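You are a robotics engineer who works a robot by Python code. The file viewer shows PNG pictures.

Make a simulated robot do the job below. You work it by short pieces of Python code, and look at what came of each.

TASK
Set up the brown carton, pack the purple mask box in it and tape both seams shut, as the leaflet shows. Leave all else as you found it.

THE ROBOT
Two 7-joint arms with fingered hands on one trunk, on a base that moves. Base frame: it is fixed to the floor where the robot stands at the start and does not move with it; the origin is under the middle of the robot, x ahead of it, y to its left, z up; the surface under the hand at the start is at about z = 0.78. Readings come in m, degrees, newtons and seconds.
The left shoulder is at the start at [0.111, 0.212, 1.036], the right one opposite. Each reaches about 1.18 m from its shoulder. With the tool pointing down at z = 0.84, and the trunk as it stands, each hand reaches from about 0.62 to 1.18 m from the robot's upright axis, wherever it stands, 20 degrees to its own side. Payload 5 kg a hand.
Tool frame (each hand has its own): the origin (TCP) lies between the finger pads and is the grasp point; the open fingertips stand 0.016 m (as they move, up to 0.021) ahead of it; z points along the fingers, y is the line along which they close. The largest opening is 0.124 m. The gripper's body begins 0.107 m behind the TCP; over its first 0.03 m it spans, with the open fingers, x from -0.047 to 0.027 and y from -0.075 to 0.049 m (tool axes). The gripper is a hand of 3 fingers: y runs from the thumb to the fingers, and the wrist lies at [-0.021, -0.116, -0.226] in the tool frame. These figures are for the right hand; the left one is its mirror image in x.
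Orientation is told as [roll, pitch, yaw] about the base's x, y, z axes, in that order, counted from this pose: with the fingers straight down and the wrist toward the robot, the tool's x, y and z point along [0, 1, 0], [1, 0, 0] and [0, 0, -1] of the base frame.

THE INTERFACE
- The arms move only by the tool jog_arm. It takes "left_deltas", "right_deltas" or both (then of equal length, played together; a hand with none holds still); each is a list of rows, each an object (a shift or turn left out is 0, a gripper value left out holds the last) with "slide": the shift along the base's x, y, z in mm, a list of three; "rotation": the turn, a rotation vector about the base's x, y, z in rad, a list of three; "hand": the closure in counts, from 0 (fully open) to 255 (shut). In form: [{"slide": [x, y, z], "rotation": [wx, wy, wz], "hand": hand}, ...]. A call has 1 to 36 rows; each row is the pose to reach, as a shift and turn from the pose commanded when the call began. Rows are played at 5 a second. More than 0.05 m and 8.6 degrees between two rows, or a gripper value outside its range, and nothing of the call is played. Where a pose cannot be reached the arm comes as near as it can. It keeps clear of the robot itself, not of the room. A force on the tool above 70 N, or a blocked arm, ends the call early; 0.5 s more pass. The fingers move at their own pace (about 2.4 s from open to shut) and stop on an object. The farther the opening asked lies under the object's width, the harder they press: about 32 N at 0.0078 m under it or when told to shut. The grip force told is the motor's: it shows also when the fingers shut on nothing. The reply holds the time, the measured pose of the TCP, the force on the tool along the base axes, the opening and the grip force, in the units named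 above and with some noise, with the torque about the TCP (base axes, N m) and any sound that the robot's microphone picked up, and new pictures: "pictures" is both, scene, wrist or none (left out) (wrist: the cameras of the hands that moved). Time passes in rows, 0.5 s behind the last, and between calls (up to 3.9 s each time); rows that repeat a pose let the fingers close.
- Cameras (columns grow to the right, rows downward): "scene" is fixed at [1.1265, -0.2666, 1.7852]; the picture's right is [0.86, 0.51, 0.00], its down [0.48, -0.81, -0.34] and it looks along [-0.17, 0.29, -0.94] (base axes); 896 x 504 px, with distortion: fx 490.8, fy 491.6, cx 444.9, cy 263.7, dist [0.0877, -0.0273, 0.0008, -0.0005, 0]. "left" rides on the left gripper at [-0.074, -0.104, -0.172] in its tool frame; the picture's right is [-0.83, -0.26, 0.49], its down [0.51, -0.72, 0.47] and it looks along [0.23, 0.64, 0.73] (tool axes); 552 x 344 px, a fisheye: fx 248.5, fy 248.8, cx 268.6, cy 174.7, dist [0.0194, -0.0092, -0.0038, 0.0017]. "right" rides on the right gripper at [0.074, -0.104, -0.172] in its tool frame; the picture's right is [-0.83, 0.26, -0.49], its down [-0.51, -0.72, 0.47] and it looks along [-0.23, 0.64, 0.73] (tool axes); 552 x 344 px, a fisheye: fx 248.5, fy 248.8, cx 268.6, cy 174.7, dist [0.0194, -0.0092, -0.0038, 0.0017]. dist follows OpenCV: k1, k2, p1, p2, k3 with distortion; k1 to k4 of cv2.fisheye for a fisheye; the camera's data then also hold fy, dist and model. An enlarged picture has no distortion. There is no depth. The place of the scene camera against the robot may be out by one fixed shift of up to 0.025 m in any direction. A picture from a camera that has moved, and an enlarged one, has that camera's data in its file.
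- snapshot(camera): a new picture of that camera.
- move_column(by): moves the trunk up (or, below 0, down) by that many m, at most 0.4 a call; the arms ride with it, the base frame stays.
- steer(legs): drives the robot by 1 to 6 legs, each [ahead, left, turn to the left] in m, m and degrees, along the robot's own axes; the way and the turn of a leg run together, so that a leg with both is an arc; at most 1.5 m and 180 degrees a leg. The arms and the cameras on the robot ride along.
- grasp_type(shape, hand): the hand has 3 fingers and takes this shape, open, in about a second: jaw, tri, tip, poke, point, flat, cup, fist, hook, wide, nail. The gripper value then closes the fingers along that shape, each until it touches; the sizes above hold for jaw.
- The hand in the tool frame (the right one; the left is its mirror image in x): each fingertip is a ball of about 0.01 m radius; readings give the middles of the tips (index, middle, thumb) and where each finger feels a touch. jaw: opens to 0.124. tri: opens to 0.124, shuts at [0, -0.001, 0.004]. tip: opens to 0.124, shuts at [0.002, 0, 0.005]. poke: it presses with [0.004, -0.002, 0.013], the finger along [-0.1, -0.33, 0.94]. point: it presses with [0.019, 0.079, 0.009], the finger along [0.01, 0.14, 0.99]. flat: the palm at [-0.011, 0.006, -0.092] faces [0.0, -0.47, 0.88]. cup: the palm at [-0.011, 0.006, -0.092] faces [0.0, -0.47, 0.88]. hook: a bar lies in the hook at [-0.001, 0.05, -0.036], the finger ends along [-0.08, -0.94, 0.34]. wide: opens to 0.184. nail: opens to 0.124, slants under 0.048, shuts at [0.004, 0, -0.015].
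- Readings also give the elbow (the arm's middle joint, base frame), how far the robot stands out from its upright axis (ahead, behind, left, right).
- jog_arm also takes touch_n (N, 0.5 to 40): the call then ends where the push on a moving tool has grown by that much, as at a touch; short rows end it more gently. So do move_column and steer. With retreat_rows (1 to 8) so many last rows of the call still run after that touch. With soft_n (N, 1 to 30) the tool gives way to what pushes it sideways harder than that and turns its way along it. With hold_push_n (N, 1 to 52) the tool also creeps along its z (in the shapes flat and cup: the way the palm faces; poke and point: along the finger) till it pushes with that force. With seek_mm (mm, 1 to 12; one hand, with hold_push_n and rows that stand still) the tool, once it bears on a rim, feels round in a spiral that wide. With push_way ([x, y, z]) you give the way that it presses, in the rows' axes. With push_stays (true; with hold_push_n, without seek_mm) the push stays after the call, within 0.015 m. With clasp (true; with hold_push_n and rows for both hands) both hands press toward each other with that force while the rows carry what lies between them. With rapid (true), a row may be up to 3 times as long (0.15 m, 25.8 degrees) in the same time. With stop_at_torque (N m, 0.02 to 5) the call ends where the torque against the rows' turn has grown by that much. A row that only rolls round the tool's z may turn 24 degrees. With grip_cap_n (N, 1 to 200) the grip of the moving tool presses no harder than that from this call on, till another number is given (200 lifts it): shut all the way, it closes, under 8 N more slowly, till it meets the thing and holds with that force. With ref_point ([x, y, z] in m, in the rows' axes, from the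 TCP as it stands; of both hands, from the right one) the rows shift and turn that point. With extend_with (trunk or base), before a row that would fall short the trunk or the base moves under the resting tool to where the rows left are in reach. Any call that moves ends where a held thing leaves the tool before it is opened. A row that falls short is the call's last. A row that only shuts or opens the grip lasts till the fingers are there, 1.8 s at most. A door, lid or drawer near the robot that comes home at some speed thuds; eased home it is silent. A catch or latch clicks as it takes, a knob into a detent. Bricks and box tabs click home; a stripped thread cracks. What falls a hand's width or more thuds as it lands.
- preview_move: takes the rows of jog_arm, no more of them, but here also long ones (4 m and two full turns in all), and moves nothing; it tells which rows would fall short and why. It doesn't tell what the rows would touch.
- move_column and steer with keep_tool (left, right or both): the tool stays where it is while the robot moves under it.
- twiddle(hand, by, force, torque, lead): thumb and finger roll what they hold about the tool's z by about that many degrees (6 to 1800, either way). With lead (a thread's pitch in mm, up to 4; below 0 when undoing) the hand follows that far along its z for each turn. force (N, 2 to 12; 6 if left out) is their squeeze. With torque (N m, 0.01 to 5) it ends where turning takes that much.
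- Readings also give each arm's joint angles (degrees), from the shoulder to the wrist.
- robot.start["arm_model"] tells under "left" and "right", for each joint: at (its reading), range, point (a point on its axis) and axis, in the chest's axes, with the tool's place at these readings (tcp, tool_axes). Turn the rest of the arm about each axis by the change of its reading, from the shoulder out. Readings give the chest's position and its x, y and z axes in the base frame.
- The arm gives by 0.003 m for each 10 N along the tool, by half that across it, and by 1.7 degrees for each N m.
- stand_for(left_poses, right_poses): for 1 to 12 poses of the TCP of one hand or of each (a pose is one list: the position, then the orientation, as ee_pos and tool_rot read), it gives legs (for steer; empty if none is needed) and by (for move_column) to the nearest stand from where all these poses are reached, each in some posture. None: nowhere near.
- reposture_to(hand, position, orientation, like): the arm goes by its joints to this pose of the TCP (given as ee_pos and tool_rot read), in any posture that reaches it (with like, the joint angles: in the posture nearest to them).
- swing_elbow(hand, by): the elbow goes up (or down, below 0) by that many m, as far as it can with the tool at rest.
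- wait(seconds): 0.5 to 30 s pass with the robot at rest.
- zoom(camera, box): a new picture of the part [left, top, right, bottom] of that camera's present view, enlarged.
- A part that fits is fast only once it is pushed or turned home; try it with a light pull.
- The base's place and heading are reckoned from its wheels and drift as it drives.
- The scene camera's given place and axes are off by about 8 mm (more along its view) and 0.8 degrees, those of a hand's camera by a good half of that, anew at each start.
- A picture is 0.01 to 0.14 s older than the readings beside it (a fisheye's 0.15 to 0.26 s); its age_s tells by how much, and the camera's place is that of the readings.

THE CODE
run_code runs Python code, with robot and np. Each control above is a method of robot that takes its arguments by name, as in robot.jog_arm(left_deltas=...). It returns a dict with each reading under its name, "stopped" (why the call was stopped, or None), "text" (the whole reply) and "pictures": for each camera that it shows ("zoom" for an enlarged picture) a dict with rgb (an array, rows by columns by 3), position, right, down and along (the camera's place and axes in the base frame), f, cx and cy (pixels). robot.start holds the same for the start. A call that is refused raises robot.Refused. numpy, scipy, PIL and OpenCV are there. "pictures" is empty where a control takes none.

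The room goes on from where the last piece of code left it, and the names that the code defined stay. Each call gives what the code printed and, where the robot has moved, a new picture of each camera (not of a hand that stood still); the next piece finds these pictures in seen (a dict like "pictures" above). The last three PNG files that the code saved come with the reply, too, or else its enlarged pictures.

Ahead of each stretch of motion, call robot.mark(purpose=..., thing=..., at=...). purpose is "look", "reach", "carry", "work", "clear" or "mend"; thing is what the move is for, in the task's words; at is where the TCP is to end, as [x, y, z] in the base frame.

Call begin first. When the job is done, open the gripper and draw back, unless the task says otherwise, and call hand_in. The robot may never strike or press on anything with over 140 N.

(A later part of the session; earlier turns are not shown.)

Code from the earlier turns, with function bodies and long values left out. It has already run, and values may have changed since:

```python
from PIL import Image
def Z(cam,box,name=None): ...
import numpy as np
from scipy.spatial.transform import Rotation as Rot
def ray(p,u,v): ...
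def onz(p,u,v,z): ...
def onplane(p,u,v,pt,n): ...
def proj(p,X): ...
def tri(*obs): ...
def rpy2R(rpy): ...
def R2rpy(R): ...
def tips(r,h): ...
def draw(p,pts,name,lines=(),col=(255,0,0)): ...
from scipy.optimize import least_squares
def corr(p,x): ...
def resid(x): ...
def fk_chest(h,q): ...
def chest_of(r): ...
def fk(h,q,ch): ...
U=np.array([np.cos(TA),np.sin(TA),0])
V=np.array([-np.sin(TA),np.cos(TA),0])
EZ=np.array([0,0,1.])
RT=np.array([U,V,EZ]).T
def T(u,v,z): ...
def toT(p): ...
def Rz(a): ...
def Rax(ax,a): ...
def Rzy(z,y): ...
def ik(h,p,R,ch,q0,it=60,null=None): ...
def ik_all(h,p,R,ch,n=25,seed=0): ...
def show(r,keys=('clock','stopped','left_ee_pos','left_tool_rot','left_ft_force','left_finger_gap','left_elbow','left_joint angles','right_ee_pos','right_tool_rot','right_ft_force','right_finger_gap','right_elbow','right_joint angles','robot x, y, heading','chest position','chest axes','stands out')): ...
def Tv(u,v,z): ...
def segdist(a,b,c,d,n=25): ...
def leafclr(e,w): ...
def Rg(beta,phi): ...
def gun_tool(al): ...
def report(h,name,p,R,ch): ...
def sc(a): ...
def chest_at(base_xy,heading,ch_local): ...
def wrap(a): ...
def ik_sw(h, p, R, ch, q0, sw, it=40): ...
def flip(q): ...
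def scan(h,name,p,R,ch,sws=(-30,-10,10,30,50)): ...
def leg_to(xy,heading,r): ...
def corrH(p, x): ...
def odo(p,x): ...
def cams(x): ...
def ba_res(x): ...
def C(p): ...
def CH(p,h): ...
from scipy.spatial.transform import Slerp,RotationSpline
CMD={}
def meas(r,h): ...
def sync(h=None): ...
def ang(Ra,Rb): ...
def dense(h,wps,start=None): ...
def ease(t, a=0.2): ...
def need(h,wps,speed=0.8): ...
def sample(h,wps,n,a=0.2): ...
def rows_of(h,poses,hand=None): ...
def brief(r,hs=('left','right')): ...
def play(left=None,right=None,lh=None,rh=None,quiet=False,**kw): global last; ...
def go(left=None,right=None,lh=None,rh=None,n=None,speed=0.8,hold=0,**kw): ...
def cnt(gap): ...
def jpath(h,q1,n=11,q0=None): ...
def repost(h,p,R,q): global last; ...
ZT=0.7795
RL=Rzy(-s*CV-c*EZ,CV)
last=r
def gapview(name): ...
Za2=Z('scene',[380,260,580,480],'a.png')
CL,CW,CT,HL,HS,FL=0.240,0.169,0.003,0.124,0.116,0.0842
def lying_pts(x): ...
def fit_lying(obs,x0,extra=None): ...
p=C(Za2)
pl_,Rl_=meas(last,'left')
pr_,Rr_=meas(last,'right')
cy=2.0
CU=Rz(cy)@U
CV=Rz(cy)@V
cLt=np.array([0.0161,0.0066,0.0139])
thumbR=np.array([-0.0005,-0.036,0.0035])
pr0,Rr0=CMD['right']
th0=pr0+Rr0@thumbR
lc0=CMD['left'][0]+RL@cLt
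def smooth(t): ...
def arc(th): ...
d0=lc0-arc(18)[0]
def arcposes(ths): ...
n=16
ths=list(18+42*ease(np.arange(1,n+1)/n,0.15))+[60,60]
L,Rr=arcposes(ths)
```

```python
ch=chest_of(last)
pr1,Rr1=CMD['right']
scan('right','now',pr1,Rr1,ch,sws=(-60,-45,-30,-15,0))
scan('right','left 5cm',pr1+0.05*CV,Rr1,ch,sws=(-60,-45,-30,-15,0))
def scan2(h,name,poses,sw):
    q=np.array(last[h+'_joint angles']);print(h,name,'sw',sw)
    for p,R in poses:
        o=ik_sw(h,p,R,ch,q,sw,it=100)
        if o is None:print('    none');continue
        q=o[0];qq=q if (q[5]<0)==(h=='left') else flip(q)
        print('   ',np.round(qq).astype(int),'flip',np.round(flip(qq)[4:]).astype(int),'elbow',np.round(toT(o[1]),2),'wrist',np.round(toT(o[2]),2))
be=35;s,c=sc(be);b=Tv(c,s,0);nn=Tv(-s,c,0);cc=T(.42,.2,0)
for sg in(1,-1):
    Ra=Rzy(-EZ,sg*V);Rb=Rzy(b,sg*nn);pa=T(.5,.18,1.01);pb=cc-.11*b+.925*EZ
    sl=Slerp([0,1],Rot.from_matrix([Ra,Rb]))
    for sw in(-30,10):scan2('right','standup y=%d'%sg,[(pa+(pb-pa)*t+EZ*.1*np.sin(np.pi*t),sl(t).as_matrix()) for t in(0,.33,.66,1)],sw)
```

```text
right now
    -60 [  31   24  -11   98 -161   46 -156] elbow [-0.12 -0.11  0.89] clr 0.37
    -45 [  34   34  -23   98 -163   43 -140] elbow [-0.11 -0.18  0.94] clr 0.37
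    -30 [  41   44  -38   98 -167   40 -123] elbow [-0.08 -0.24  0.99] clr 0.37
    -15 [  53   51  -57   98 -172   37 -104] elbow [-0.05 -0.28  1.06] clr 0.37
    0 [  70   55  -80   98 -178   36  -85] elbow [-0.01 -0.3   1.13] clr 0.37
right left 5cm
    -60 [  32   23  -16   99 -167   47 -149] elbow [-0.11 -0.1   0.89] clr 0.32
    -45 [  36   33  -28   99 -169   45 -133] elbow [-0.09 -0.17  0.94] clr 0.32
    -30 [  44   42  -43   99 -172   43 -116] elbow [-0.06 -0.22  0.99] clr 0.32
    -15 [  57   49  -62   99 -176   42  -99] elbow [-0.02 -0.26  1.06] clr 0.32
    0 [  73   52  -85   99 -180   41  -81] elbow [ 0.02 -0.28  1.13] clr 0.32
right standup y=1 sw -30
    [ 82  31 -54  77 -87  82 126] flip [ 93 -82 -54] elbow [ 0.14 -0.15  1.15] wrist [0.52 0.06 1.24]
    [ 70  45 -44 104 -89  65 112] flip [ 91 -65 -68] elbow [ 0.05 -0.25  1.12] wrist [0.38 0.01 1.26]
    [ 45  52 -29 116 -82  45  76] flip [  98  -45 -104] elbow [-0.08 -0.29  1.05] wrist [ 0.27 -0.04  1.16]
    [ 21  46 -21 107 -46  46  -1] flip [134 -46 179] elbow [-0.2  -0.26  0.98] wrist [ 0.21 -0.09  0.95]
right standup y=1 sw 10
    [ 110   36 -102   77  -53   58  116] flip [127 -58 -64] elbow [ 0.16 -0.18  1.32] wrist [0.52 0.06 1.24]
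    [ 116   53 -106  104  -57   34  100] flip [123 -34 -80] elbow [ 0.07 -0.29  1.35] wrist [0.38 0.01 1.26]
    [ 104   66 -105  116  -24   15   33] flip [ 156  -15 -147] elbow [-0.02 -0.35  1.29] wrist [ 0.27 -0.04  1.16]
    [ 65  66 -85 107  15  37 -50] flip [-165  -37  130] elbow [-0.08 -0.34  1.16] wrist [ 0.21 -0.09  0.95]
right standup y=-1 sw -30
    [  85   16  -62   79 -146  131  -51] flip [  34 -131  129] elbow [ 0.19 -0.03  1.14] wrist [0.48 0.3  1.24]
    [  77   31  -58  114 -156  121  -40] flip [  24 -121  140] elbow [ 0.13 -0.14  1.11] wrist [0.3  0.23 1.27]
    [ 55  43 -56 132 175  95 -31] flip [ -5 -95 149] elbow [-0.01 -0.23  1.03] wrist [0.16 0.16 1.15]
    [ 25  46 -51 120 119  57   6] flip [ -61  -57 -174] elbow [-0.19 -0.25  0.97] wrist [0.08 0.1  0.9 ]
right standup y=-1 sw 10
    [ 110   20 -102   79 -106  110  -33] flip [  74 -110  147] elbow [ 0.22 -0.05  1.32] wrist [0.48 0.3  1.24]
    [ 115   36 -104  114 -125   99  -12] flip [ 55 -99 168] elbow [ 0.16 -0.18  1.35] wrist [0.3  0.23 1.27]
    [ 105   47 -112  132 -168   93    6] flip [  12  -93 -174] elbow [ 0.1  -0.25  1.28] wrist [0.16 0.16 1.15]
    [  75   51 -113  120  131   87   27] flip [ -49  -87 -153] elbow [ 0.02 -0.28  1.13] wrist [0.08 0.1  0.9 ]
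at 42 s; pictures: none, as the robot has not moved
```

```python
lc60,thumb60,_,_=arc(60)
def arc2(th):
    t=np.radians(th);dv=(0.011*np.cos(t)-0.013)/np.sin(t) if th<=90 else -0.013
    o=thumb60-dv*CV;o[2]=ZT+0.003
    lc=o+CV*CW+(CL+0.002)*(np.cos(t)*CV+np.sin(t)*EZ)+0.003*EZ
    return lc+CU*((lc60-lc)@CU)
d1=lc60-arc2(60);print(d1)
n=10;ths=list(60+28*ease(np.arange(1,n+1)/n,0.15))+[88]*3
r=play([(arc2(t)+d1-RL@cLt,RL) for t in ths],None);brief(r,['right'])
r=robot.snapshot(camera='right');Image.fromarray(r['pictures']['right']['rgb']).save('r.png')
Za2=Z('scene',[300,200,560,470],'a.png')
```

```text
[ 0. -0.  0.]
t 45.3 stopped None
  left T [0.5023 0.2209 1.0432] rot [0.3, 26.9, 77.2] err mm [0.4 3.  0.5] 0.3deg F [-0.6  1.5  1.4] M [ 0.04  0.02 -0.02] gap 0.0062 grip 0.0 elb [0.23 0.58 1.4 ] q [ 119   13 -110   76  100  -85  152]
  * left_mean force [0.41, 1.03, 1.17]
  * left_touch [[-0.0141, 0.0112, 0.0162], [0.0106, 0.0119, 0.0145], None]
  * right_mean force [-0.83, -2.11, 0.07]
  * right_touch [None, None, [0.0062, -0.0376, 0.0077]]
  * left joints allow a turn about the tool's z of [360.0, -60.0]
t 45.3 stopped None
  right T [0.4984 0.0205 0.8086] rot [14.0, -19.5, -21.2] err mm [-1.8 -1.4 -0.9] 0.4deg F [-0.8 -0.8 -0.1] M [-0.01  0.02  0.09] gap 0.0492 grip 0.0 elb [-0.1  -0.2   0.96] q [  35   37  -26   98 -164   42 -136]
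  * left_mean force [0.41, 1.03, 1.17]
  * left_touch [[-0.0141, 0.0112, 0.0162], [0.0106, 0.0119, 0.0145], None]
  * right_mean force [-0.83, -2.11, 0.07]
  * right_touch [None, None, [0.0062, -0.0376, 0.0077]]
  * left joints allow a turn about the tool's z of [360.0, -60.0]
at 45 s; pictures: scene, left, r.png, a.png
```

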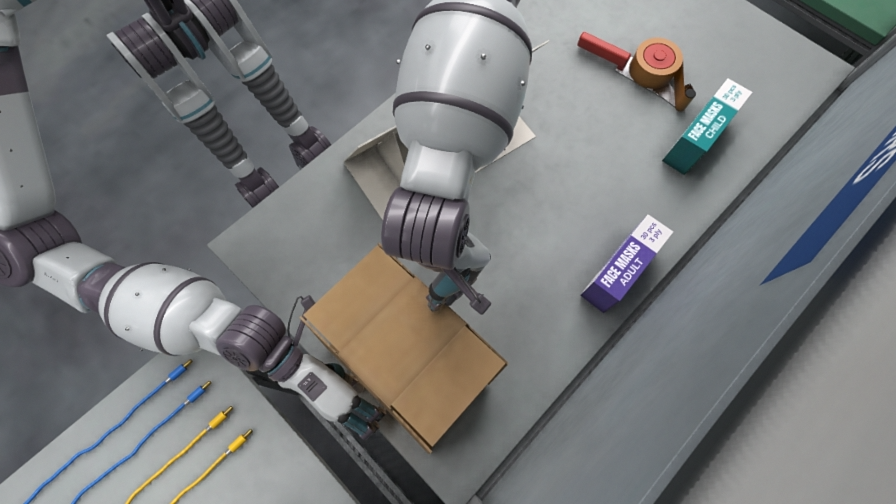

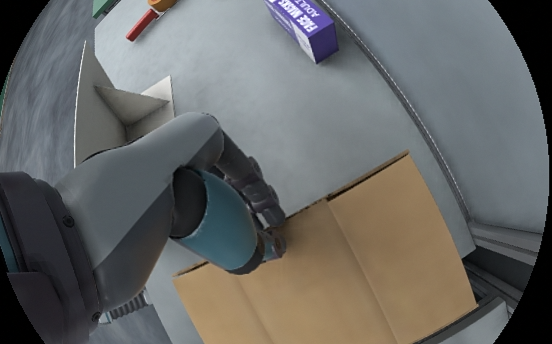

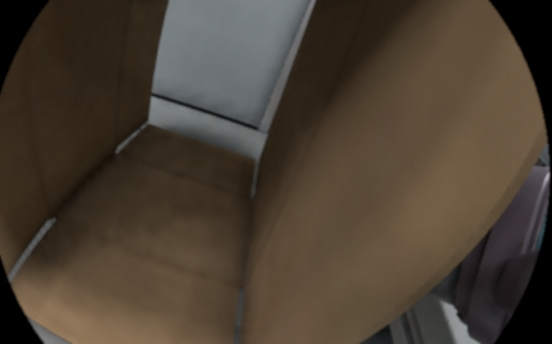

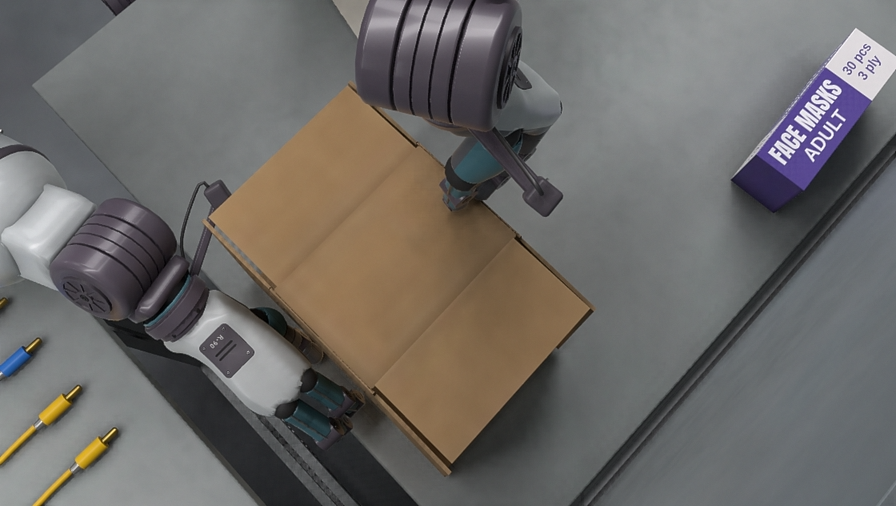

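```python
p=C(Za2)
xl=fit_lying([(p,'TS_rn',209,217),(p,'TS_ln',350,85),(p,'TS_rf',451,463),(p,'TS_lf',589,307),(p,'cTS_lf',516,237),(p,'TL_lf',448,476),(p,'TL_ln',203,222)],[.5,0.04,.783,2,0,88,0],lambda x,P:[(x[2]-.7835)/.003,x[4]/2])
robot.mark(purpose='work',thing='brown carton',at=[float(x) for x in arc2(104)-RL@cLt])
pr1,Rr1=CMD['right']
wr=[(pr1+Tv(-0.02,-0.012,0.015),Rr1),(pr1+Tv(-0.07,-0.06,0.10),Rr1),(pr1+Tv(-0.14,-0.13,0.26),Rax(CU,-12)@Rr1)]
n=16
Rr=sample('right',wr,n)
ths=[88]*5+list(88+16*ease(np.arange(1,10)/9,0.2))+[104]*2
L=[(arc2(t)+d1-RL@cLt-EZ*0.002*(t-88)/16,RL) for t in ths]
print(robot.preview_move(left_deltas=rows_of('left',L),right_deltas=rows_of('right',Rr))['text'])
r=play(L,Rr)
Za2=Z('scene',[280,220,560,490],'a.png')
```

```text
fit [ 0.5048  0.0232  0.7867  0.8132  1.442  81.9092 -0.9408] rms 1.15
{'o': array([0.5048, 0.0232, 0.7867]), 'bot': array([0.5024, 0.1922, 0.7909]), 'top': array([0.5005, 0.051 , 1.025 ]), 'left': array([0.4981, 0.2199, 1.0293])}
every row is in reach
left fingertips at the last pose, as now bent (base frame): [[1.024, -0.16, 1.024], [1.0, -0.155, 1.024], [1.011, -0.179, 1.037]]
right fingertips at the last pose, as now bent (base frame): [[0.843, -0.387, 1.077], [0.836, -0.41, 1.076], [0.778, -0.376, 1.052]]
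t 49.0 stopped None
  left T [0.503  0.1534 1.033 ] rot [0.3, 26.9, 77.2] err mm [-1.2  2.  -0.7] 0.3deg F [ 0.  -0.4 -0.1] M [-0.02  0.   -0.01] gap 0.0066 grip 0.0 elb [0.24 0.51 1.39] q [ 118    6 -110   69  101  -85  153]
  right T [ 0.3569 -0.1099  1.0678] rot [1.5, -20.9, -16.8] err mm [-3.3 -1.8 -1.7] 0.4deg F [ 0.  -0.4  0.3] M [-0.01  0.02  0.02] gap 0.0493 grip 0.1 elb [-0.19 -0.37  1.15] q [  24   70   -6  129 -146   58 -131]
  * left joints allow a turn about the tool's z of [360.0, -40.0]
  * right joints allow a turn about the tool's z of [70.0, -30.0]
at 49 s; pictures: scene, right, left, a.png
```

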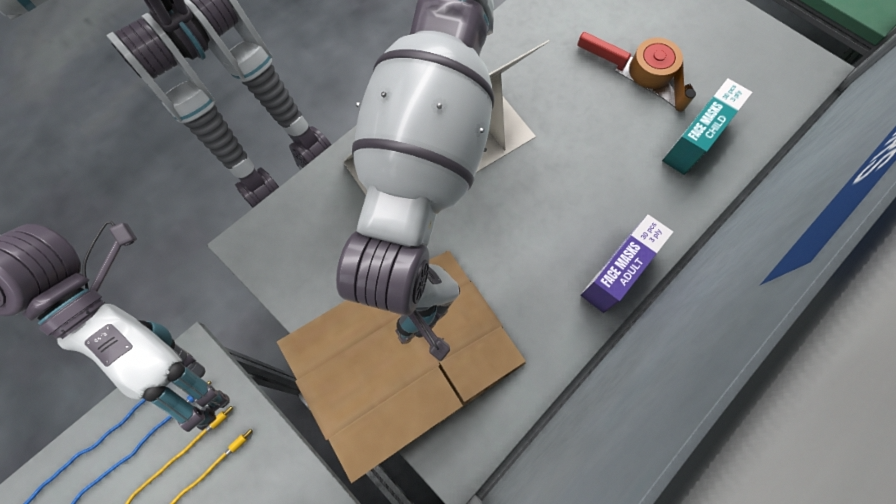

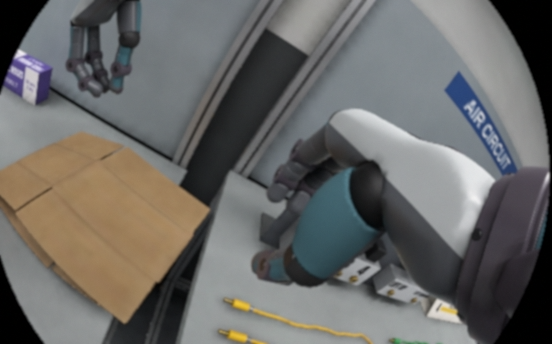

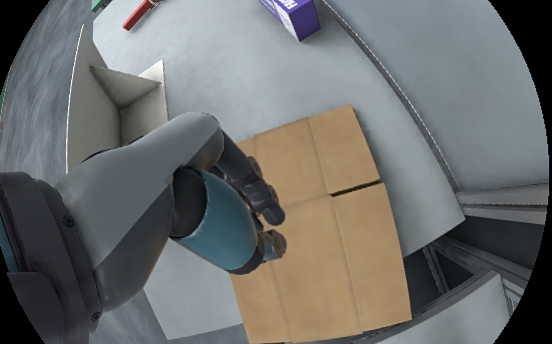

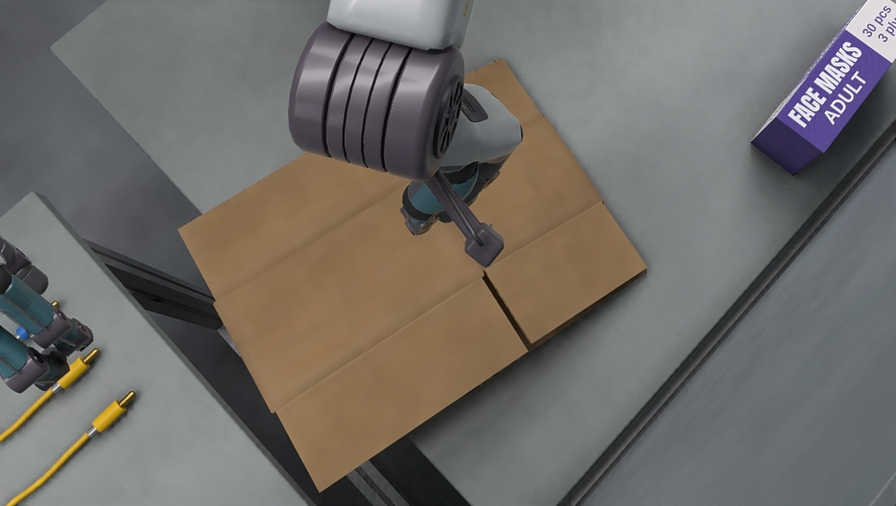

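```python
N1=Z('right',[15,170,215,335],'a.png')
N2=Z('left',[225,95,425,340],'b.png')
N3=Z('right',[20,215,140,330],'c.png')
```

```text
at 49 s; pictures: a.png, b.png, c.png
```

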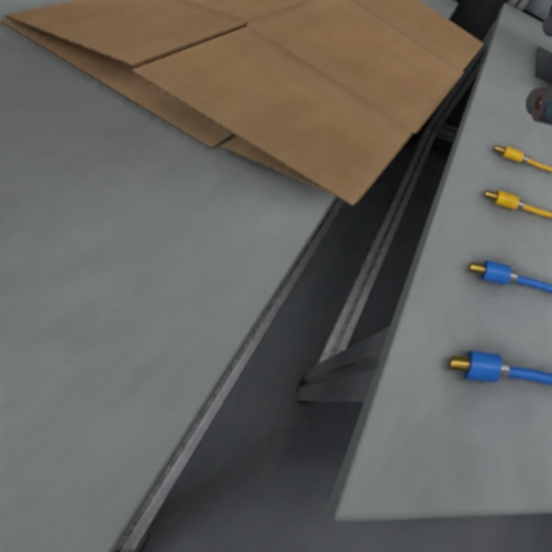

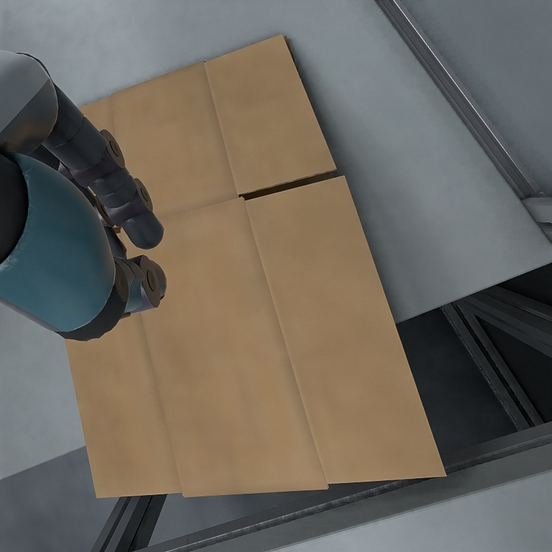

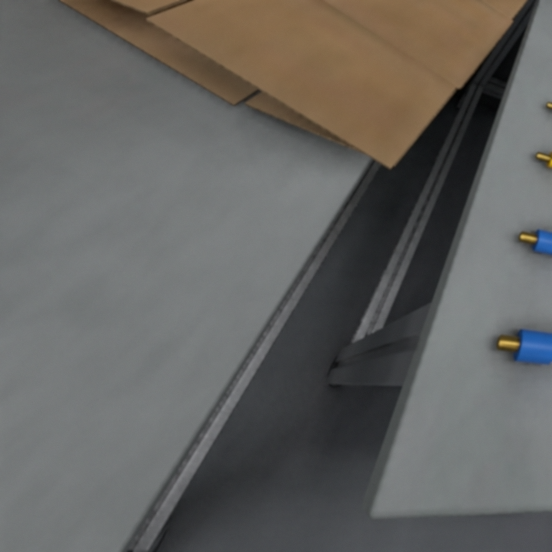

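```python
p=C(Za2);pl_=CH(N2,'left');pr_=CH(N1,'right')
xl=fit_lying([(p,'TL_rn',178,230),(p,'TL_rf',320,491),(p,'TL_lf',527,351),(p,'TS_rf',531,345),(p,'TS_lf',647,268),(p,'cTS_lf',604,202),(p,'TS_ln',497,59),(p,'cTL_rf',272,412),(p,'cTL_rn',214,304),
 (pl_,'TL_rn',96,498),(pl_,'TL_rf',446,476),(pl_,'TL_lf',344,176),(pl_,'TS_rf',336,169),(pl_,'TS_lf',284,35),
 (pr_,'TL_rn',353,205),(pr_,'TL_ln',133,71),(pr_,'TS_rn',133,65),(pr_,'TS_ln',4,17),(pr_,'BL_rn',211,146),(pr_,'BS_ln',219,146),(pr_,'TL_rf',484,42)],[.45,-0.05,.8,-15,-10,12,0],lambda x,P:[])
P=lying_pts(xl)
for k in('TL_rn','TL_rf','TS_ln','TS_lf','BL_rn','TL_ln'):print(k,toT(P[k]))
```

```text
fit [  0.4406  -0.0594   0.8464 -12.5764 -21.0364  20.1706  -0.0838] rms 2.07
{'o': array([ 0.4406, -0.0594,  0.8464]), 'bot': array([0.4751, 0.0945, 0.7857]), 'top': array([0.4929, 0.1748, 0.8428]), 'left': array([0.5273, 0.3287, 0.7821])}
TL_rn [ 0.2986 -0.0246  0.8491]
TL_rf [ 0.584  -0.0883  0.8496]
TS_ln [0.3882 0.358  0.7858]
TS_lf [0.6657 0.2961 0.7862]
BL_rn [0.333  0.1293 0.7855]
TL_ln [0.3495 0.2038 0.8456]
at 49 s; pictures: none, as the robot has not moved
```

```python
a=Z('scene',[325,450,385,500],'a.png')
b=Z('left',[385,295,440,340],'b.png')
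c=Z('right',[180,185,235,240],'c.png')
```

```text
at 49 s; pictures: a.png, b.png, c.png
```

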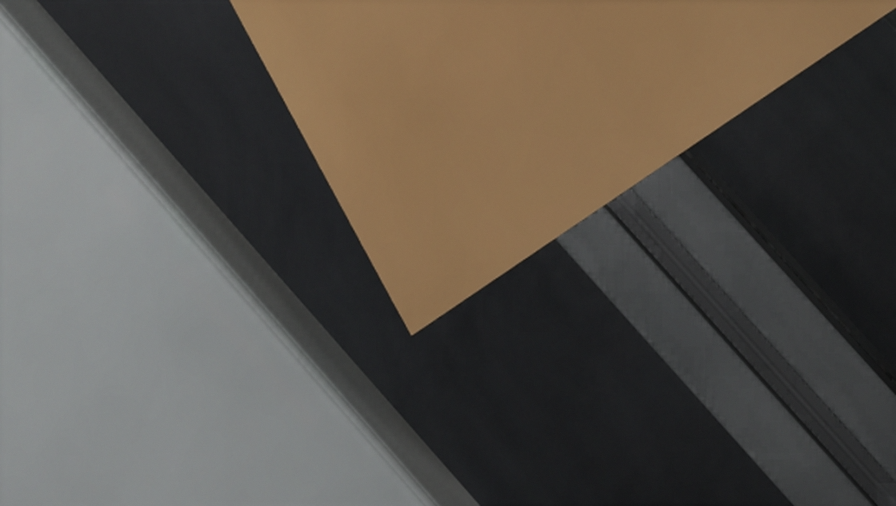

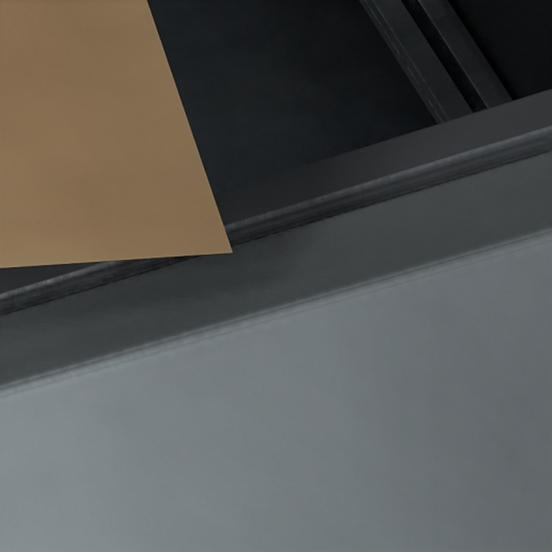

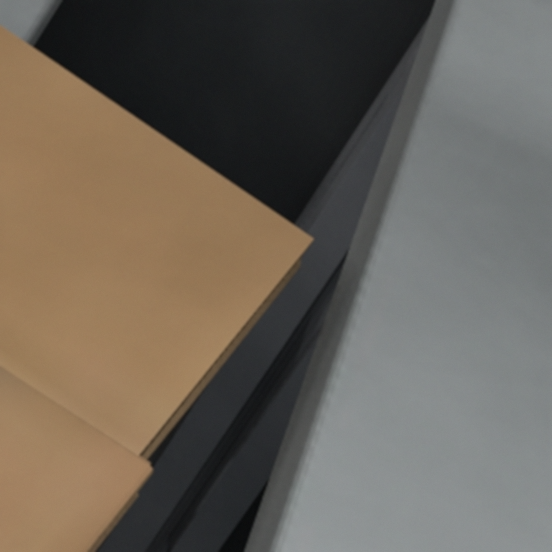

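```python
ch=chest_of(last);P=lying_pts(xl)
Rm=RT@Rz(xl[3]);a_=Rm[:,0];vv=Rm[:,1]
pin=P['TL_rn']+vv*0.183+a_*0.055;pin[2]=0.8445
print(toT(pin))
def pinchR(pit,yaw): # pitch from straight down about the hinge line, then turned about the pinch axis
    R=Rax(vv,-pit)@Rzy(-EZ,a_);return Rax(R[:,1],yaw)@R
for yaw in(0,20):
  R=pinchR(55,yaw);print('z',RT.T@R[:,2],'cam',toT(pin+R@[0.074,-0.104,-0.172]))
  for sw in(-30,0):
    scan2('right','yaw %d'%yaw,[(pin,pinchR(55,yaw)),(pin+Tv(0,.03,.07),pinchR(45,yaw)),(pin+Tv(0,.05,.14),pinchR(32,yaw)),(pin+Tv(.01,.06,.19),pinchR(20,yaw)),(T(.5,.2,1.017),pinchR(0,yaw))],sw)
```

```text
[0.3921 0.142  0.8445]
z [ 0.7995 -0.1784 -0.5736] cam [0.2125 0.2579 0.858 ]
right yaw 0 sw -30
    [ 41  39 -66 110 122  75 -83] flip [-58 -75  97] elbow [-0.08 -0.2   0.96] wrist [0.14 0.18 0.88]
    [ 49  39 -67 120 142  82 -95] flip [-38 -82  85] elbow [-0.03 -0.2   0.99] wrist [0.15 0.2  0.99]
    [  59   37  -64  126  165   92 -105] flip [-15 -92  75] elbow [ 0.03 -0.19  1.02] wrist [0.17 0.22 1.11]
    [  68   35  -60  125 -174  100 -109] flip [   6 -100   71] elbow [ 0.08 -0.18  1.06] wrist [0.22 0.22 1.21]
    [  78   30  -57  101 -149   95 -116] flip [ 31 -95  64] elbow [ 0.14 -0.14  1.11] wrist [0.38 0.2  1.24]
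right yaw 0 sw 0
    [  72   41 -105  110  137   95  -67] flip [-43 -95 113] elbow [ 0.06 -0.21  1.08] wrist [0.14 0.18 0.88]
    [  82   41 -105  120  155   96  -73] flip [-25 -96 107] elbow [ 0.1  -0.21  1.13] wrist [0.15 0.2  0.99]
    [  92   41 -101  126  179   96  -77] flip [ -1 -96 103] elbow [ 0.12 -0.21  1.2 ] wrist [0.17 0.22 1.11]
    [ 100   41  -95  125 -158   93  -82] flip [ 22 -93  98] elbow [ 0.14 -0.21  1.25] wrist [0.22 0.22 1.21]
    [ 103   36  -92  101 -132   79  -98] flip [ 48 -79  82] elbow [ 0.16 -0.18  1.28] wrist [0.38 0.2  1.24]
z [ 0.8258  0.1662 -0.539 ] cam [0.1868 0.1988 0.8665]
right yaw 20 sw -30
    [ 30  42 -52 109 113  48 -65] flip [-67 -48 115] elbow [-0.15 -0.22  0.96] wrist [0.14 0.1  0.87]
    [ 38  44 -54 121 140  55 -84] flip [-40 -55  96] elbow [-0.1  -0.24  0.98] wrist [0.15 0.13 0.98]
    [ 49  44 -53 128 169  68 -96] flip [-11 -68  84] elbow [-0.04 -0.24  1.02] wrist [0.17 0.14 1.1 ]
    [  60   43  -52  128 -169   77 -100] flip [ 11 -77  80] elbow [ 0.01 -0.23  1.05] wrist [0.21 0.15 1.19]
    [  72   37  -53  105 -142   77 -108] flip [ 38 -77  72] elbow [ 0.09 -0.19  1.1 ] wrist [0.37 0.13 1.22]
right yaw 20 sw 0
    [ 62  49 -94 109 122  71 -52] flip [-58 -71 128] elbow [-0.01 -0.26  1.07] wrist [0.14 0.1  0.87]
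    [ 74  51 -98 121 143  72 -60] flip [-37 -72 120] elbow [ 0.03 -0.27  1.13] wrist [0.15 0.13 0.98]
    [ 87  51 -97 128 170  73 -67] flip [-10 -73 113] elbow [ 0.06 -0.28  1.19] wrist [0.17 0.14 1.1 ]
    [  96   51  -94  128 -165   71  -72] flip [ 15 -71 108] elbow [ 0.08 -0.27  1.24] wrist [0.21 0.15 1.19]
    [ 101   44  -91  105 -132   60  -89] flip [ 48 -60  91] elbow [ 0.12 -0.24  1.27] wrist [0.37 0.13 1.22]
at 49 s; pictures: none, as the robot has not moved
```

```python
Rp=pinchR(55,20);pin=P['TL_rn']+vv*0.183+a_*0.062;pin[2]=0.8435
pre=pin-a_*0.11+EZ*0.07-vv*0.01
o=ik_sw('right',pre,pinchR(50,20),ch,np.array([40,45,-70,115,-60,-55,115.]),-15,it=100);q1=o[0];print(q1)
def jpath2(h,q1,n=11):
    q0=np.array(last[h+'_joint angles']);sx=1 if h=='right' else -1
    for t in np.linspace(0,1,n):
        p,R,pts,_=fk(h,q0+(q1-q0)*t,chest_of(last));print('  %.1f'%t,np.round(toT(p),2),'cam',np.round(toT(p+R@[sx*.074,-.104,-.172]),2),'wrist',np.round(toT(pts[5]),2),'elb',np.round(toT(pts[3]),2))
jpath2('right',q1)
# left hand: waiting pose for the standing squeeze
dg=Rz(-25)@V;dn=Rz(-25)@U;cc=T(.46,.2,0)
s,c=sc(45);RnL=Rzy(-s*dg-c*EZ,dn);RnR=Rzy(s*dg-c*EZ,dn)
scan('left','nest wait',cc+dg*.27+EZ*.98,RnL,ch,sws=(0,20,40));scan('left','nest end',cc+dg*.08+EZ*.925,RnL,ch,sws=(0,20,40))
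scan('right','nest start',cc-dg*.2+EZ*.925,RnR,ch,sws=(-30,0,20));scan('right','nest end',cc-dg*.08+EZ*.925,RnR,ch,sws=(-30,0,20))
scan('right','stand end',T(.498,.168,1.01),Rz(-28)@pinchR(0,20),ch,sws=(-30,0,20))
```

```text
[ 42.4008  55.0027 -73.4366 129.4405 -54.6515 -68.4978 110.4717]
  0.0 [ 0.36 -0.11  1.07] cam [ 0.2  -0.03  1.19] wrist [ 0.17 -0.13  1.24] elb [-0.19 -0.37  1.15]
  0.1 [0.35 0.   1.06] cam [ 0.2  -0.    1.21] wrist [ 0.17 -0.11  1.2 ] elb [-0.19 -0.36  1.14]
  0.2 [0.33 0.09 1.07] cam [ 0.22 -0.01  1.23] wrist [ 0.17 -0.08  1.17] elb [-0.18 -0.36  1.13]
  0.3 [0.32 0.14 1.1 ] cam [ 0.23 -0.03  1.21] wrist [ 0.16 -0.06  1.13] elb [-0.17 -0.35  1.11]
  0.4 [0.32 0.16 1.13] cam [ 0.25 -0.04  1.15] wrist [ 0.15 -0.03  1.1 ] elb [-0.17 -0.34  1.1 ]
  0.5 [0.33 0.16 1.13] cam [ 0.25 -0.04  1.07] wrist [ 0.14 -0.01  1.07] elb [-0.16 -0.34  1.09]
  0.6 [0.33 0.15 1.11] cam [0.22 0.   0.99] wrist [0.13 0.02 1.04] elb [-0.15 -0.33  1.08]
  0.7 [0.34 0.15 1.07] cam [0.18 0.07 0.94] wrist [0.11 0.04 1.02] elb [-0.14 -0.32  1.07]
  0.8 [0.33 0.15 1.02] cam [0.14 0.13 0.92] wrist [0.09 0.07 1.  ] elb [-0.13 -0.31  1.06]
  0.9 [0.31 0.15 0.96] cam [0.1  0.18 0.93] wrist [0.07 0.09 0.98] elb [-0.12 -0.3   1.05]
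  1.0 [0.29 0.15 0.91] cam [0.09 0.21 0.95] wrist [0.04 0.11 0.96] elb [-0.11 -0.3   1.04]
left nest wait
    0 [ 93  42 -86  65 135 -46 -12] elbow [0.13 0.79 1.22] clr 0.13
    20 [ 107   41 -112   65  162  -41  -26] elbow [0.15 0.78 1.29] clr 0.17
    40 [ 117   35 -136   65 -168  -40  -43] elbow [0.17 0.75 1.35] clr 0.20
left nest end
    0 [ 90  38 -91  82 117 -28  10] elbow [0.14 0.77 1.19] clr 0.09
    20 [ 105   35 -115   82  154  -18  -15] elbow [0.18 0.75 1.27] clr 0.14
    40 [ 117   28 -137   82 -149  -19  -59] elbow [0.2  0.7  1.35] clr 0.17
right nest start
    -30 [  21   51  -14  119 -143   46 -104] elbow [-0.2  -0.29  1.01] clr 0.41
    0 [  52   72  -58  119 -158   33  -67] elbow [-0.13 -0.37  1.18] clr 0.41
    20 [ 107   72 -122  119 -179   29  -33] elbow [-0.07 -0.37  1.29] clr 0.41
right nest end
    -30 [  41   48  -37  116 -155   50  -88] elbow [-0.09 -0.26  1.01] clr 0.30
    0 [  77   60  -84  116 -165   41  -53] elbow [-0.01 -0.32  1.18] clr 0.30
    20 [ 108   56 -122  116 -177   38  -26] elbow [ 0.05 -0.31  1.29] clr 0.30
right stand end
    -30 [  72   35  -55  108 -156   94  -82] elbow [ 0.1  -0.17  1.09] clr 0.27
    0 [ 101   42  -92  108 -140   81  -61] elbow [ 0.13 -0.22  1.26] clr 0.27
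    20 [ 120   38 -117  108 -132   69  -49] elbow [ 0.15 -0.19  1.38] clr 0.27
at 49 s; pictures: none, as the robot has not moved
```

```python
for rho,tw in((28,0),(25,15),(25,-15)):
    s,c=sc(rho);R=Rzy(-s*dg-c*EZ,dn);R=Rax(R[:,2],tw)@R
    scan('left','rho %d tw %d start'%(rho,tw),cc+dg*.2+EZ*.925,R,ch,sws=(0,20,40));scan('left','end',cc+dg*.08+EZ*.925,R,ch,sws=(0,20,40));print(RT.T@R[:,1])
```

```text
left rho 28 tw 0 start
    0 [ 92  42 -89  79 101 -36  11] elbow [0.14 0.79 1.21] clr 0.12
    20 [ 108   39 -115   79  125  -24    1] elbow [0.16 0.77 1.3 ] clr 0.17
    40 [ 120   32 -138   79  170  -17  -30] elbow [0.18 0.73 1.37] clr 0.20
left end
    0 [ 93  37 -92  89  82 -34  35] elbow [0.16 0.76 1.21] clr 0.12
    20 [ 109   34 -116   89   95  -19   36] elbow [0.18 0.74 1.31] clr 0.17
    40 [ 122   26 -137   89  139   -6    6] elbow [0.2  0.69 1.39] clr 0.20
[ 0.9063 -0.4226 -0.    ]
left rho 25 tw 15 start
    0 [ 92  41 -88  75 115 -38 -15] elbow [0.14 0.78 1.21] clr 0.12
    20 [ 107   38 -114   75  143  -28  -30] elbow [0.16 0.77 1.29] clr 0.17
    40 [ 119   31 -137   75 -177  -24  -58] elbow [0.19 0.73 1.36] clr 0.20
left end
    0 [ 93  37 -91  86  98 -32   6] elbow [0.16 0.76 1.21] clr 0.12
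    20 [ 109   34 -116   86  123  -18   -5] elbow [0.18 0.74 1.3 ] clr 0.17
    40 [ 121   26 -137   86 -175  -12  -54] elbow [0.2  0.69 1.38] clr 0.20
[ 0.7763 -0.6208  0.1094]
left rho 25 tw -15 start
    0 [ 94  41 -90  84  79 -42  43] elbow [0.14 0.79 1.22] clr 0.14
    20 [ 110   38 -115   84   92  -28   44] elbow [0.16 0.77 1.31] clr 0.18
    40 [ 123   31 -138   84  115  -14   35] elbow [0.19 0.72 1.39] clr 0.21
left end
    0 [ 95  36 -93  92  66 -44  62] elbow [0.16 0.75 1.22] clr 0.14
    20 [ 111   33 -116   92   72  -30   72] elbow [0.19 0.73 1.32] clr 0.18
    40 [ 124   24 -137   92   75  -15   83] elbow [0.21 0.67 1.41] clr 0.21
[ 0.9746 -0.1956 -0.1094]
at 49 s; pictures: none, as the robot has not moved
```

```python
s,c=sc(25);RnL=Rzy(-s*dg-c*EZ,dn);RnL=Rax(RnL[:,2],-10)@RnL
waitL=cc+dg*.31+EZ*1.06
robot.mark(purpose='mend',thing='brown carton',at=[float(x) for x in pin])
r=go(left=[(waitL,RnL)],lh=cnt(0.04))
if not r['stopped']:
    repost('right',pre,pinchR(50,20),q1)
```

```text
t 54.5 stopped None
  left T [0.5893 0.4838 1.0582] rot [-24.7, 4.1, -30.2] err mm [-1.8  2.9 -1.8] 0.1deg F [-0.6  0.3 -0.4] M [-0.    0.02 -0.01] gap 0.0406 grip 0.1 elb [0.13 0.81 1.32] q [110  46 -99  76 108 -45  17]
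  * left joints allow a turn about the tool's z of [80.0, -140.0]
t 60.9 stopped None
  right T [0.2896 0.1534 0.9136] rot [20.1, -50.1, -26.7] err mm [ 0.2 -1.3  0.1] 0.3deg F [-0.1  0.5 -0.1] M [0.   0.03 0.01] gap 0.0493 grip 0.0 elb [-0.13 -0.29  1.03] q [ 38  54 -68 129 -56 -66 109]
at 61 s; pictures: scene, right, left
```

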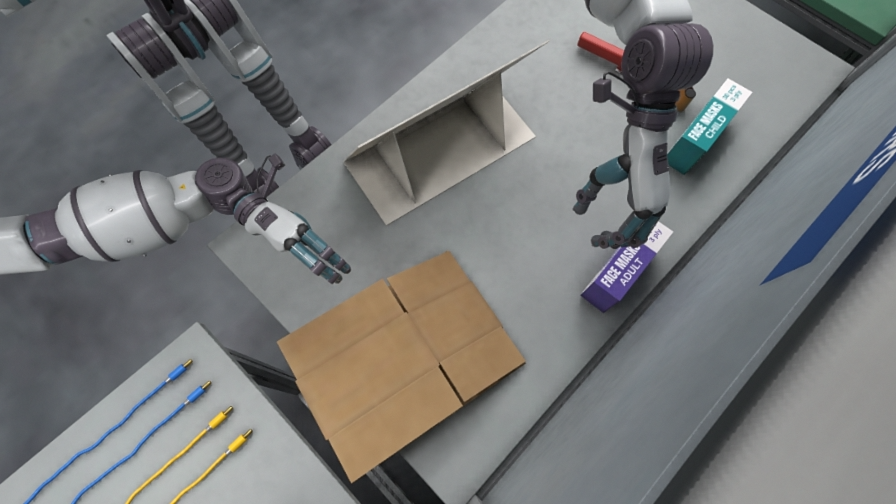

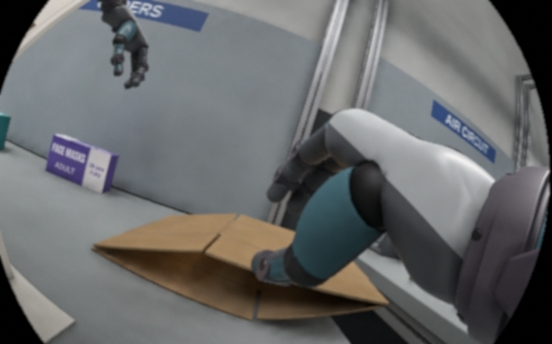

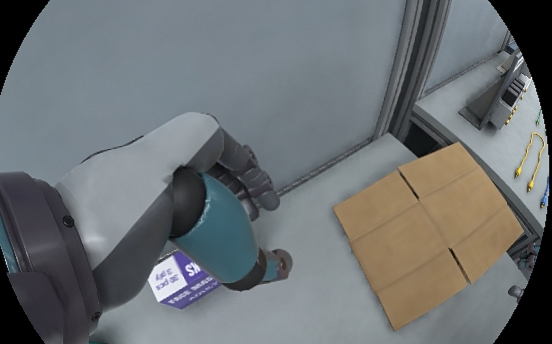

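```python
pr_=CH(seen['right'],'right')
print([ (k,np.round(proj(pr_,P[k]))) for k in('TL_ln','TS_rn','BL_rn','TL_rn','TS_ln')])
print(toT(tri((pr_,204,252),(C(Za2) if False else CH(N1,'right'),133,68))[0]))
wp=[(pin-a_*0.085+EZ*0.005-vv*0.005,pinchR(54,20)),(pin-a_*0.05-EZ*0.004,Rp),(pin-EZ*0.004,Rp)]
r=go(right=wp,n=12,touch_n=4)
print([toT(x) for x in tips(r,'right')])
```

```text
[('TL_ln', array([207., 254.])), ('TS_rn', array([202., 252.])), ('BL_rn', array([255., 319.])), ('TL_rn', array([392., 304.])), ('TS_ln', array([ 93., 245.]))]
[0.352  0.2067 0.8455]
t 67.7 stopped None
  right T [0.4004 0.1401 0.8381] rot [19.7, -55.0, -26.4] err mm [ 1.4 -0.4 -1.4] 0.3deg F [-0.8 -0.7  0.3] M [ 0.05 -0.02  0.02] gap 0.0493 grip 0.1 elb [-0.09 -0.25  1.  ] q [ 42  47 -68 108 -64 -57 121]
  * right joints allow a turn about the tool's z of [190.0, -130.0]
[array([0.423 , 0.1455, 0.8649]), array([0.4246, 0.1223, 0.8604]), array([0.3841, 0.145 , 0.8079])]
at 68 s; pictures: scene, right
```

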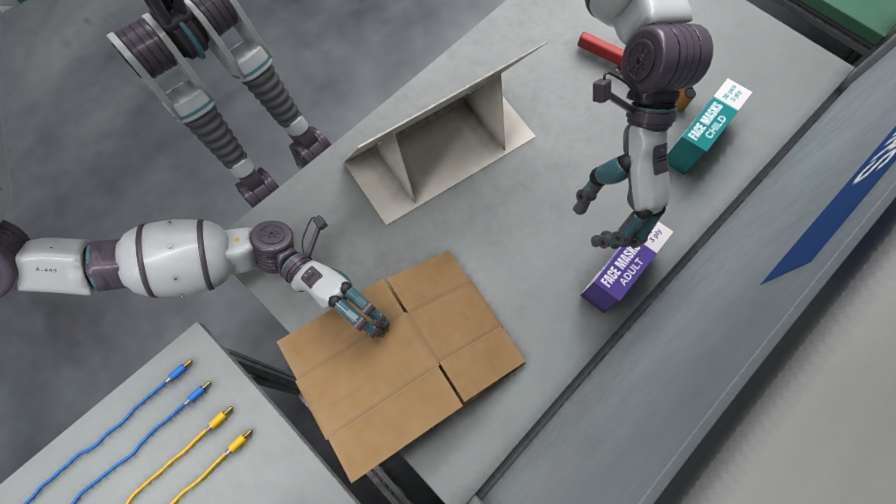

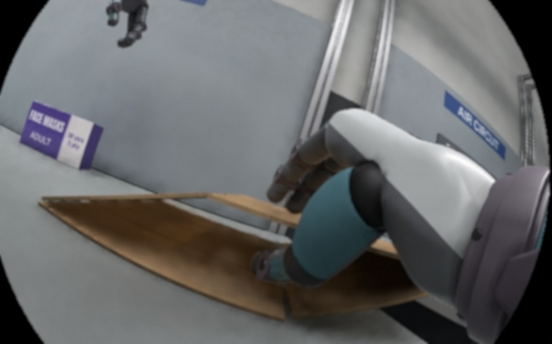

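```python
p0,R0=CMD['right']
Rr=[(p0+EZ*0.002*min(i+1,5),R0) for i in range(8)]
r=play(None,Rr,None,255);print(r['right_fingertips'])
```

```text
t 69.8 stopped None
  right T [0.3987 0.1419 0.8494] rot [20.0, -55.3, -26.8] err mm [-0.2  1.4 -0.1] 0.3deg F [ 0.3 -0.3  0.5] M [-0.03 -0.22  0.05] gap 0.0189 grip 31.9 elb [-0.09 -0.25  1.  ] q [ 43  47 -68 109 -64 -58 121]
  * left_mean force [0.13, 0.13, -0.29]
  * right_mean force [0.25, 0.12, 0.45]
  * right_touch [[0.0056, 0.0037, 0.005], [-0.021, 0.0108, 0.0113], [0.0011, -0.0026, -0.0027]]
  * right joints allow a turn about the tool's z of [190.0, -130.0]
[[0.0063, 0.0104, 0.0035], [-0.0155, 0.0161, 0.0021], [0.0003, -0.0101, -0.0001]]
at 70 s; pictures: scene, right
```

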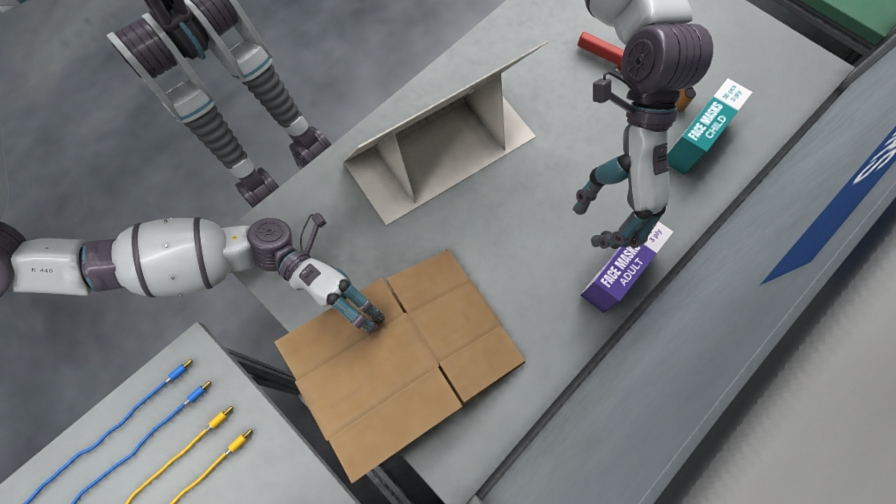

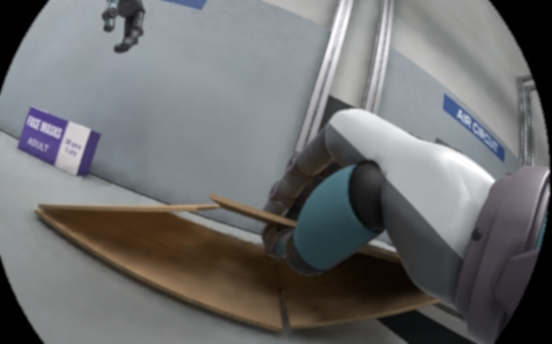

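```python
p0,R0=CMD['right']
apex=T(.44,.215,ZT+.268)
wp=[(p0+Tv(0.0,0.03,0.06),Rz(-3)@pinchR(45,20)),(p0+Tv(0.01,0.06,0.135),Rz(-14)@pinchR(28,20)),(apex,Rz(-28)@pinchR(8,20))]
robot.mark(purpose='carry',thing='brown carton',at=[float(x) for x in apex])
Rr=sample('right',wp,20);print(robot.preview_move(right_deltas=rows_of('right',Rr))['text'])
r=play(None,Rr+[Rr[-1]]*3);print(r['right_fingertips'])
r=robot.snapshot(camera='left');Image.fromarray(r['pictures']['left']['rgb']).save('l.png');Lsn=r['pictures']['left']
```

```text
every row is in reach
right fingertips at the last pose, as now bent (base frame): [[0.978, -0.096, 1.048], [0.965, -0.113, 1.042], [0.961, -0.083, 1.046]]
t 74.6 stopped None
  right T [0.4404 0.2161 1.0472] rot [20.0, -8.2, -54.6] err mm [ 0.4  1.1 -0.3] 0.3deg F [-0.5 -0.6 -1.7] M [-0.01 -0.05  0.  ] gap 0.0059 grip 32.6 elb [ 0.09 -0.11  1.02] q [  63   26  -47  118    6 -107   90]
  * left_mean force [0.09, -0.2, -0.45]
  * right_mean force [0.31, 0.43, -1.2]
  * right_touch [[0.0068, 0.0001, 0.0043], [-0.0159, 0.0026, 0.002], [0.0008, -0.0037, 0.0013]]
  * right joints allow a turn about the tool's z of [10.0, -280.0]
[[0.0083, 0.0062, 0.0042], [-0.0149, 0.0098, 0.0014], [-0.0013, -0.0102, 0.0025]]
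at 75 s; pictures: scene, right, l.png
```

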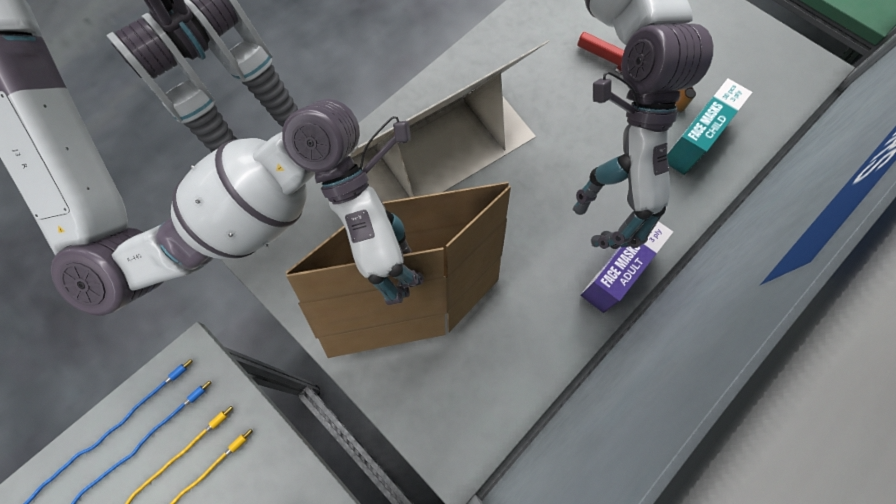

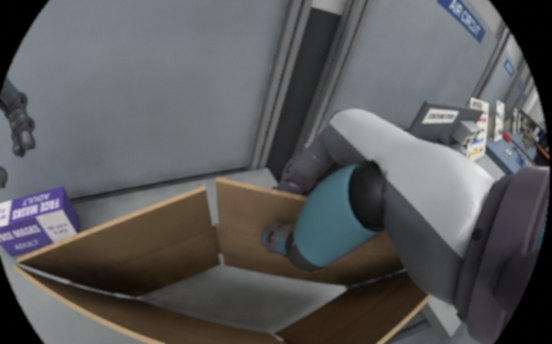

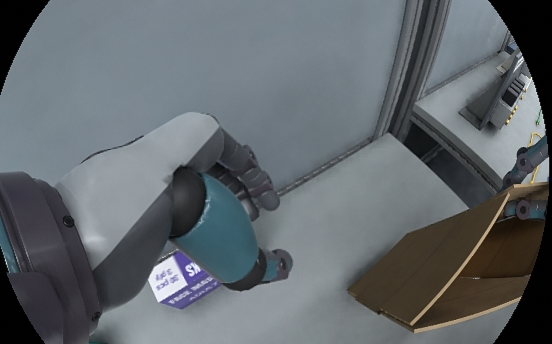

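```python
def carton(x,fl=None):
    # x: centre (table frame), heading of the long walls, tilt about long dir, tilt about cross dir, theta
    # corners: 0 = fold that was right, 1 = top crease, 2 = fold that was left, 3 = bottom crease
    c=T(*x[:3]);Rm=RT@Rz(x[3])@Rax([1,0,0],x[4])@Rax([0,1,0],x[5]);l,m,up=Rm.T
    t=np.radians(x[6]);s=np.cos(t)*l+np.sin(t)*m
    cs=[c-CL/2*l-CW/2*s,c+CL/2*l-CW/2*s,c+CL/2*l+CW/2*s,c-CL/2*l+CW/2*s]
    P={'c':c,'l':l,'m':m,'up':up,'cs':cs}
    for i in range(4):
        a,b=cs[i],cs[(i+1)%4];d=(b-a)/np.linalg.norm(b-a);no=np.cross(d,up);H=HL if i%2==0 else HS
        for sg,nm in((1,'t'),(-1,'b')):
            f=np.radians((fl or{}).get('%d%s'%(i,nm),0));fd=sg*up*np.cos(f)-no*np.sin(f);fo=no*np.cos(f)+sg*up*np.sin(f)
            for e,en in((a+.003*d,'a'),(b-.003*d,'b')):
                P['f%d%s%s'%(i,nm,en)]=e+sg*up*H/2+FL*fd+CT/2*fo     # flap tip corner, mid thickness
            P['w%d%sa'%(i,nm)]=a+sg*up*H/2+CT*no;P['w%d%sb'%(i,nm)]=b+sg*up*H/2+CT*no  # outer wall corners
    return P
def fitc(obs,x0,flaps=(),extra=None,f0=None,fsig=10):
    f0=f0 or{}
    def mk(x):return carton(x[:7],{**f0,**dict(zip(flaps,x[7:]))})
    def f(x):
        P=mk(x);r=[]
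        for p,n,u,v in obs:r+=list((proj(p,P[n])-[u,v])/max(1,p['f']*.001))
        r+=[(x[7+i]-f0.get(k,0))/fsig for i,k in enumerate(flaps)]
        if extra:r+=extra(x,P)
        return r
    s=least_squares(f,list(x0[:7])+[f0.get(k,0) for k in flaps]);print('fit',s.x[:7],dict(zip(flaps,np.round(s.x[7:],1))),'rms %.2f'%np.sqrt(np.mean(s.fun**2)));return s.x,mk(s.x)
def wire(P):
    L=[]
    for i in range(4):
        for nm in'tb':
            k='%d%s'%(i,nm);L+=[(P['w'+k+'a'],P['w'+k+'b']),(P['f'+k+'a'],P['f'+k+'b']),(P['w'+k+'a'],P['f'+k+'a']),(P['w'+k+'b'],P['f'+k+'b'])]
        L.append((P['w%dta'%i],P['w%dba'%i]))
    return L
Za2=Z('scene',[275,170,525,370],'a.png');Rw=seen['right']
```

```text
at 75 s; pictures: a.png
```

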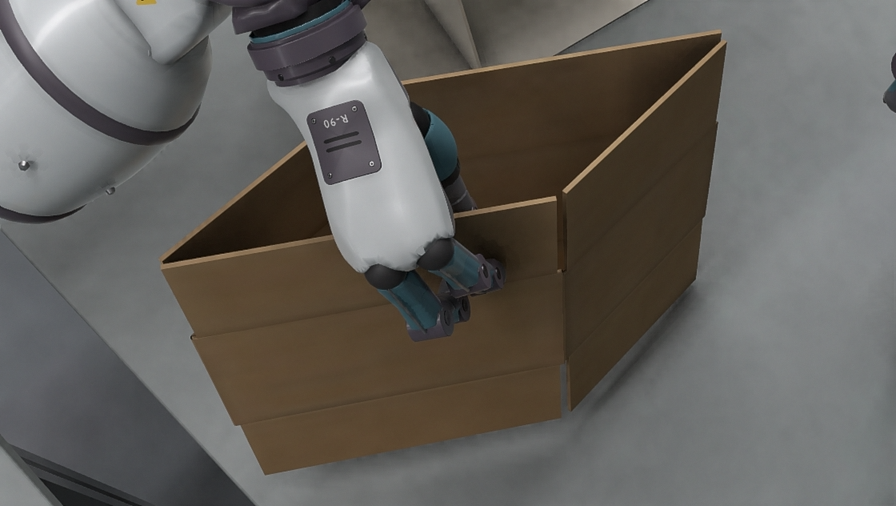

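```python
p=C(Za2);pr_=CH(Rw,'right');pl_=CH(Lsn,'left')
obs=[(p,'f0ta',162,267),(p,'f0tb',556,199),(p,'f1ta',564,191),(p,'f1tb',725,42),(p,'f2ta',720,33),(p,'f0ba',265,473),(p,'f0bb',560,417),(p,'f1ba',570,410),(p,'f1bb',696,279),(p,'w0ta',192,337),(p,'w0ba',236,425),(p,'w1tb',717,122),(p,'w1bb',705,216),
(pr_,'f0tb',216,179),(pr_,'f1ta',205,188),(pr_,'f1tb',17,260),(pl_,'f2ta',415,331)]
xc,P=fitc(obs,[.42,.23,.95,50,-15,0,40],flaps=('0t',))
for k in('f0ba','f0bb','f1bb','f2ba','f2bb','f3bb'):print(k,toT(P[k]))
pinch=meas(last,'right')[0];print('pinch rel',[(pinch-P['c'])@P[k] for k in('l','m','up')])
```

```text
fit [  0.4135   0.2315   0.9461  56.3647 -16.2184   2.0934  37.6482] {'0t': np.float64(-3.4)} rms 0.88
f0ba [0.3836 0.0242 0.8271]
f0bb [0.5152 0.2176 0.8189]
f1bb [0.5091 0.3843 0.7896]
f2ba [0.5054 0.3846 0.7845]
f2bb [0.3739 0.1913 0.7927]
f3bb [0.3783 0.0261 0.8297]
pinch rel [np.float64(-0.0011805362569424617), np.float64(-0.05790426501868779), np.float64(0.08846952393974566)]
at 75 s; pictures: none, as the robot has not moved
```

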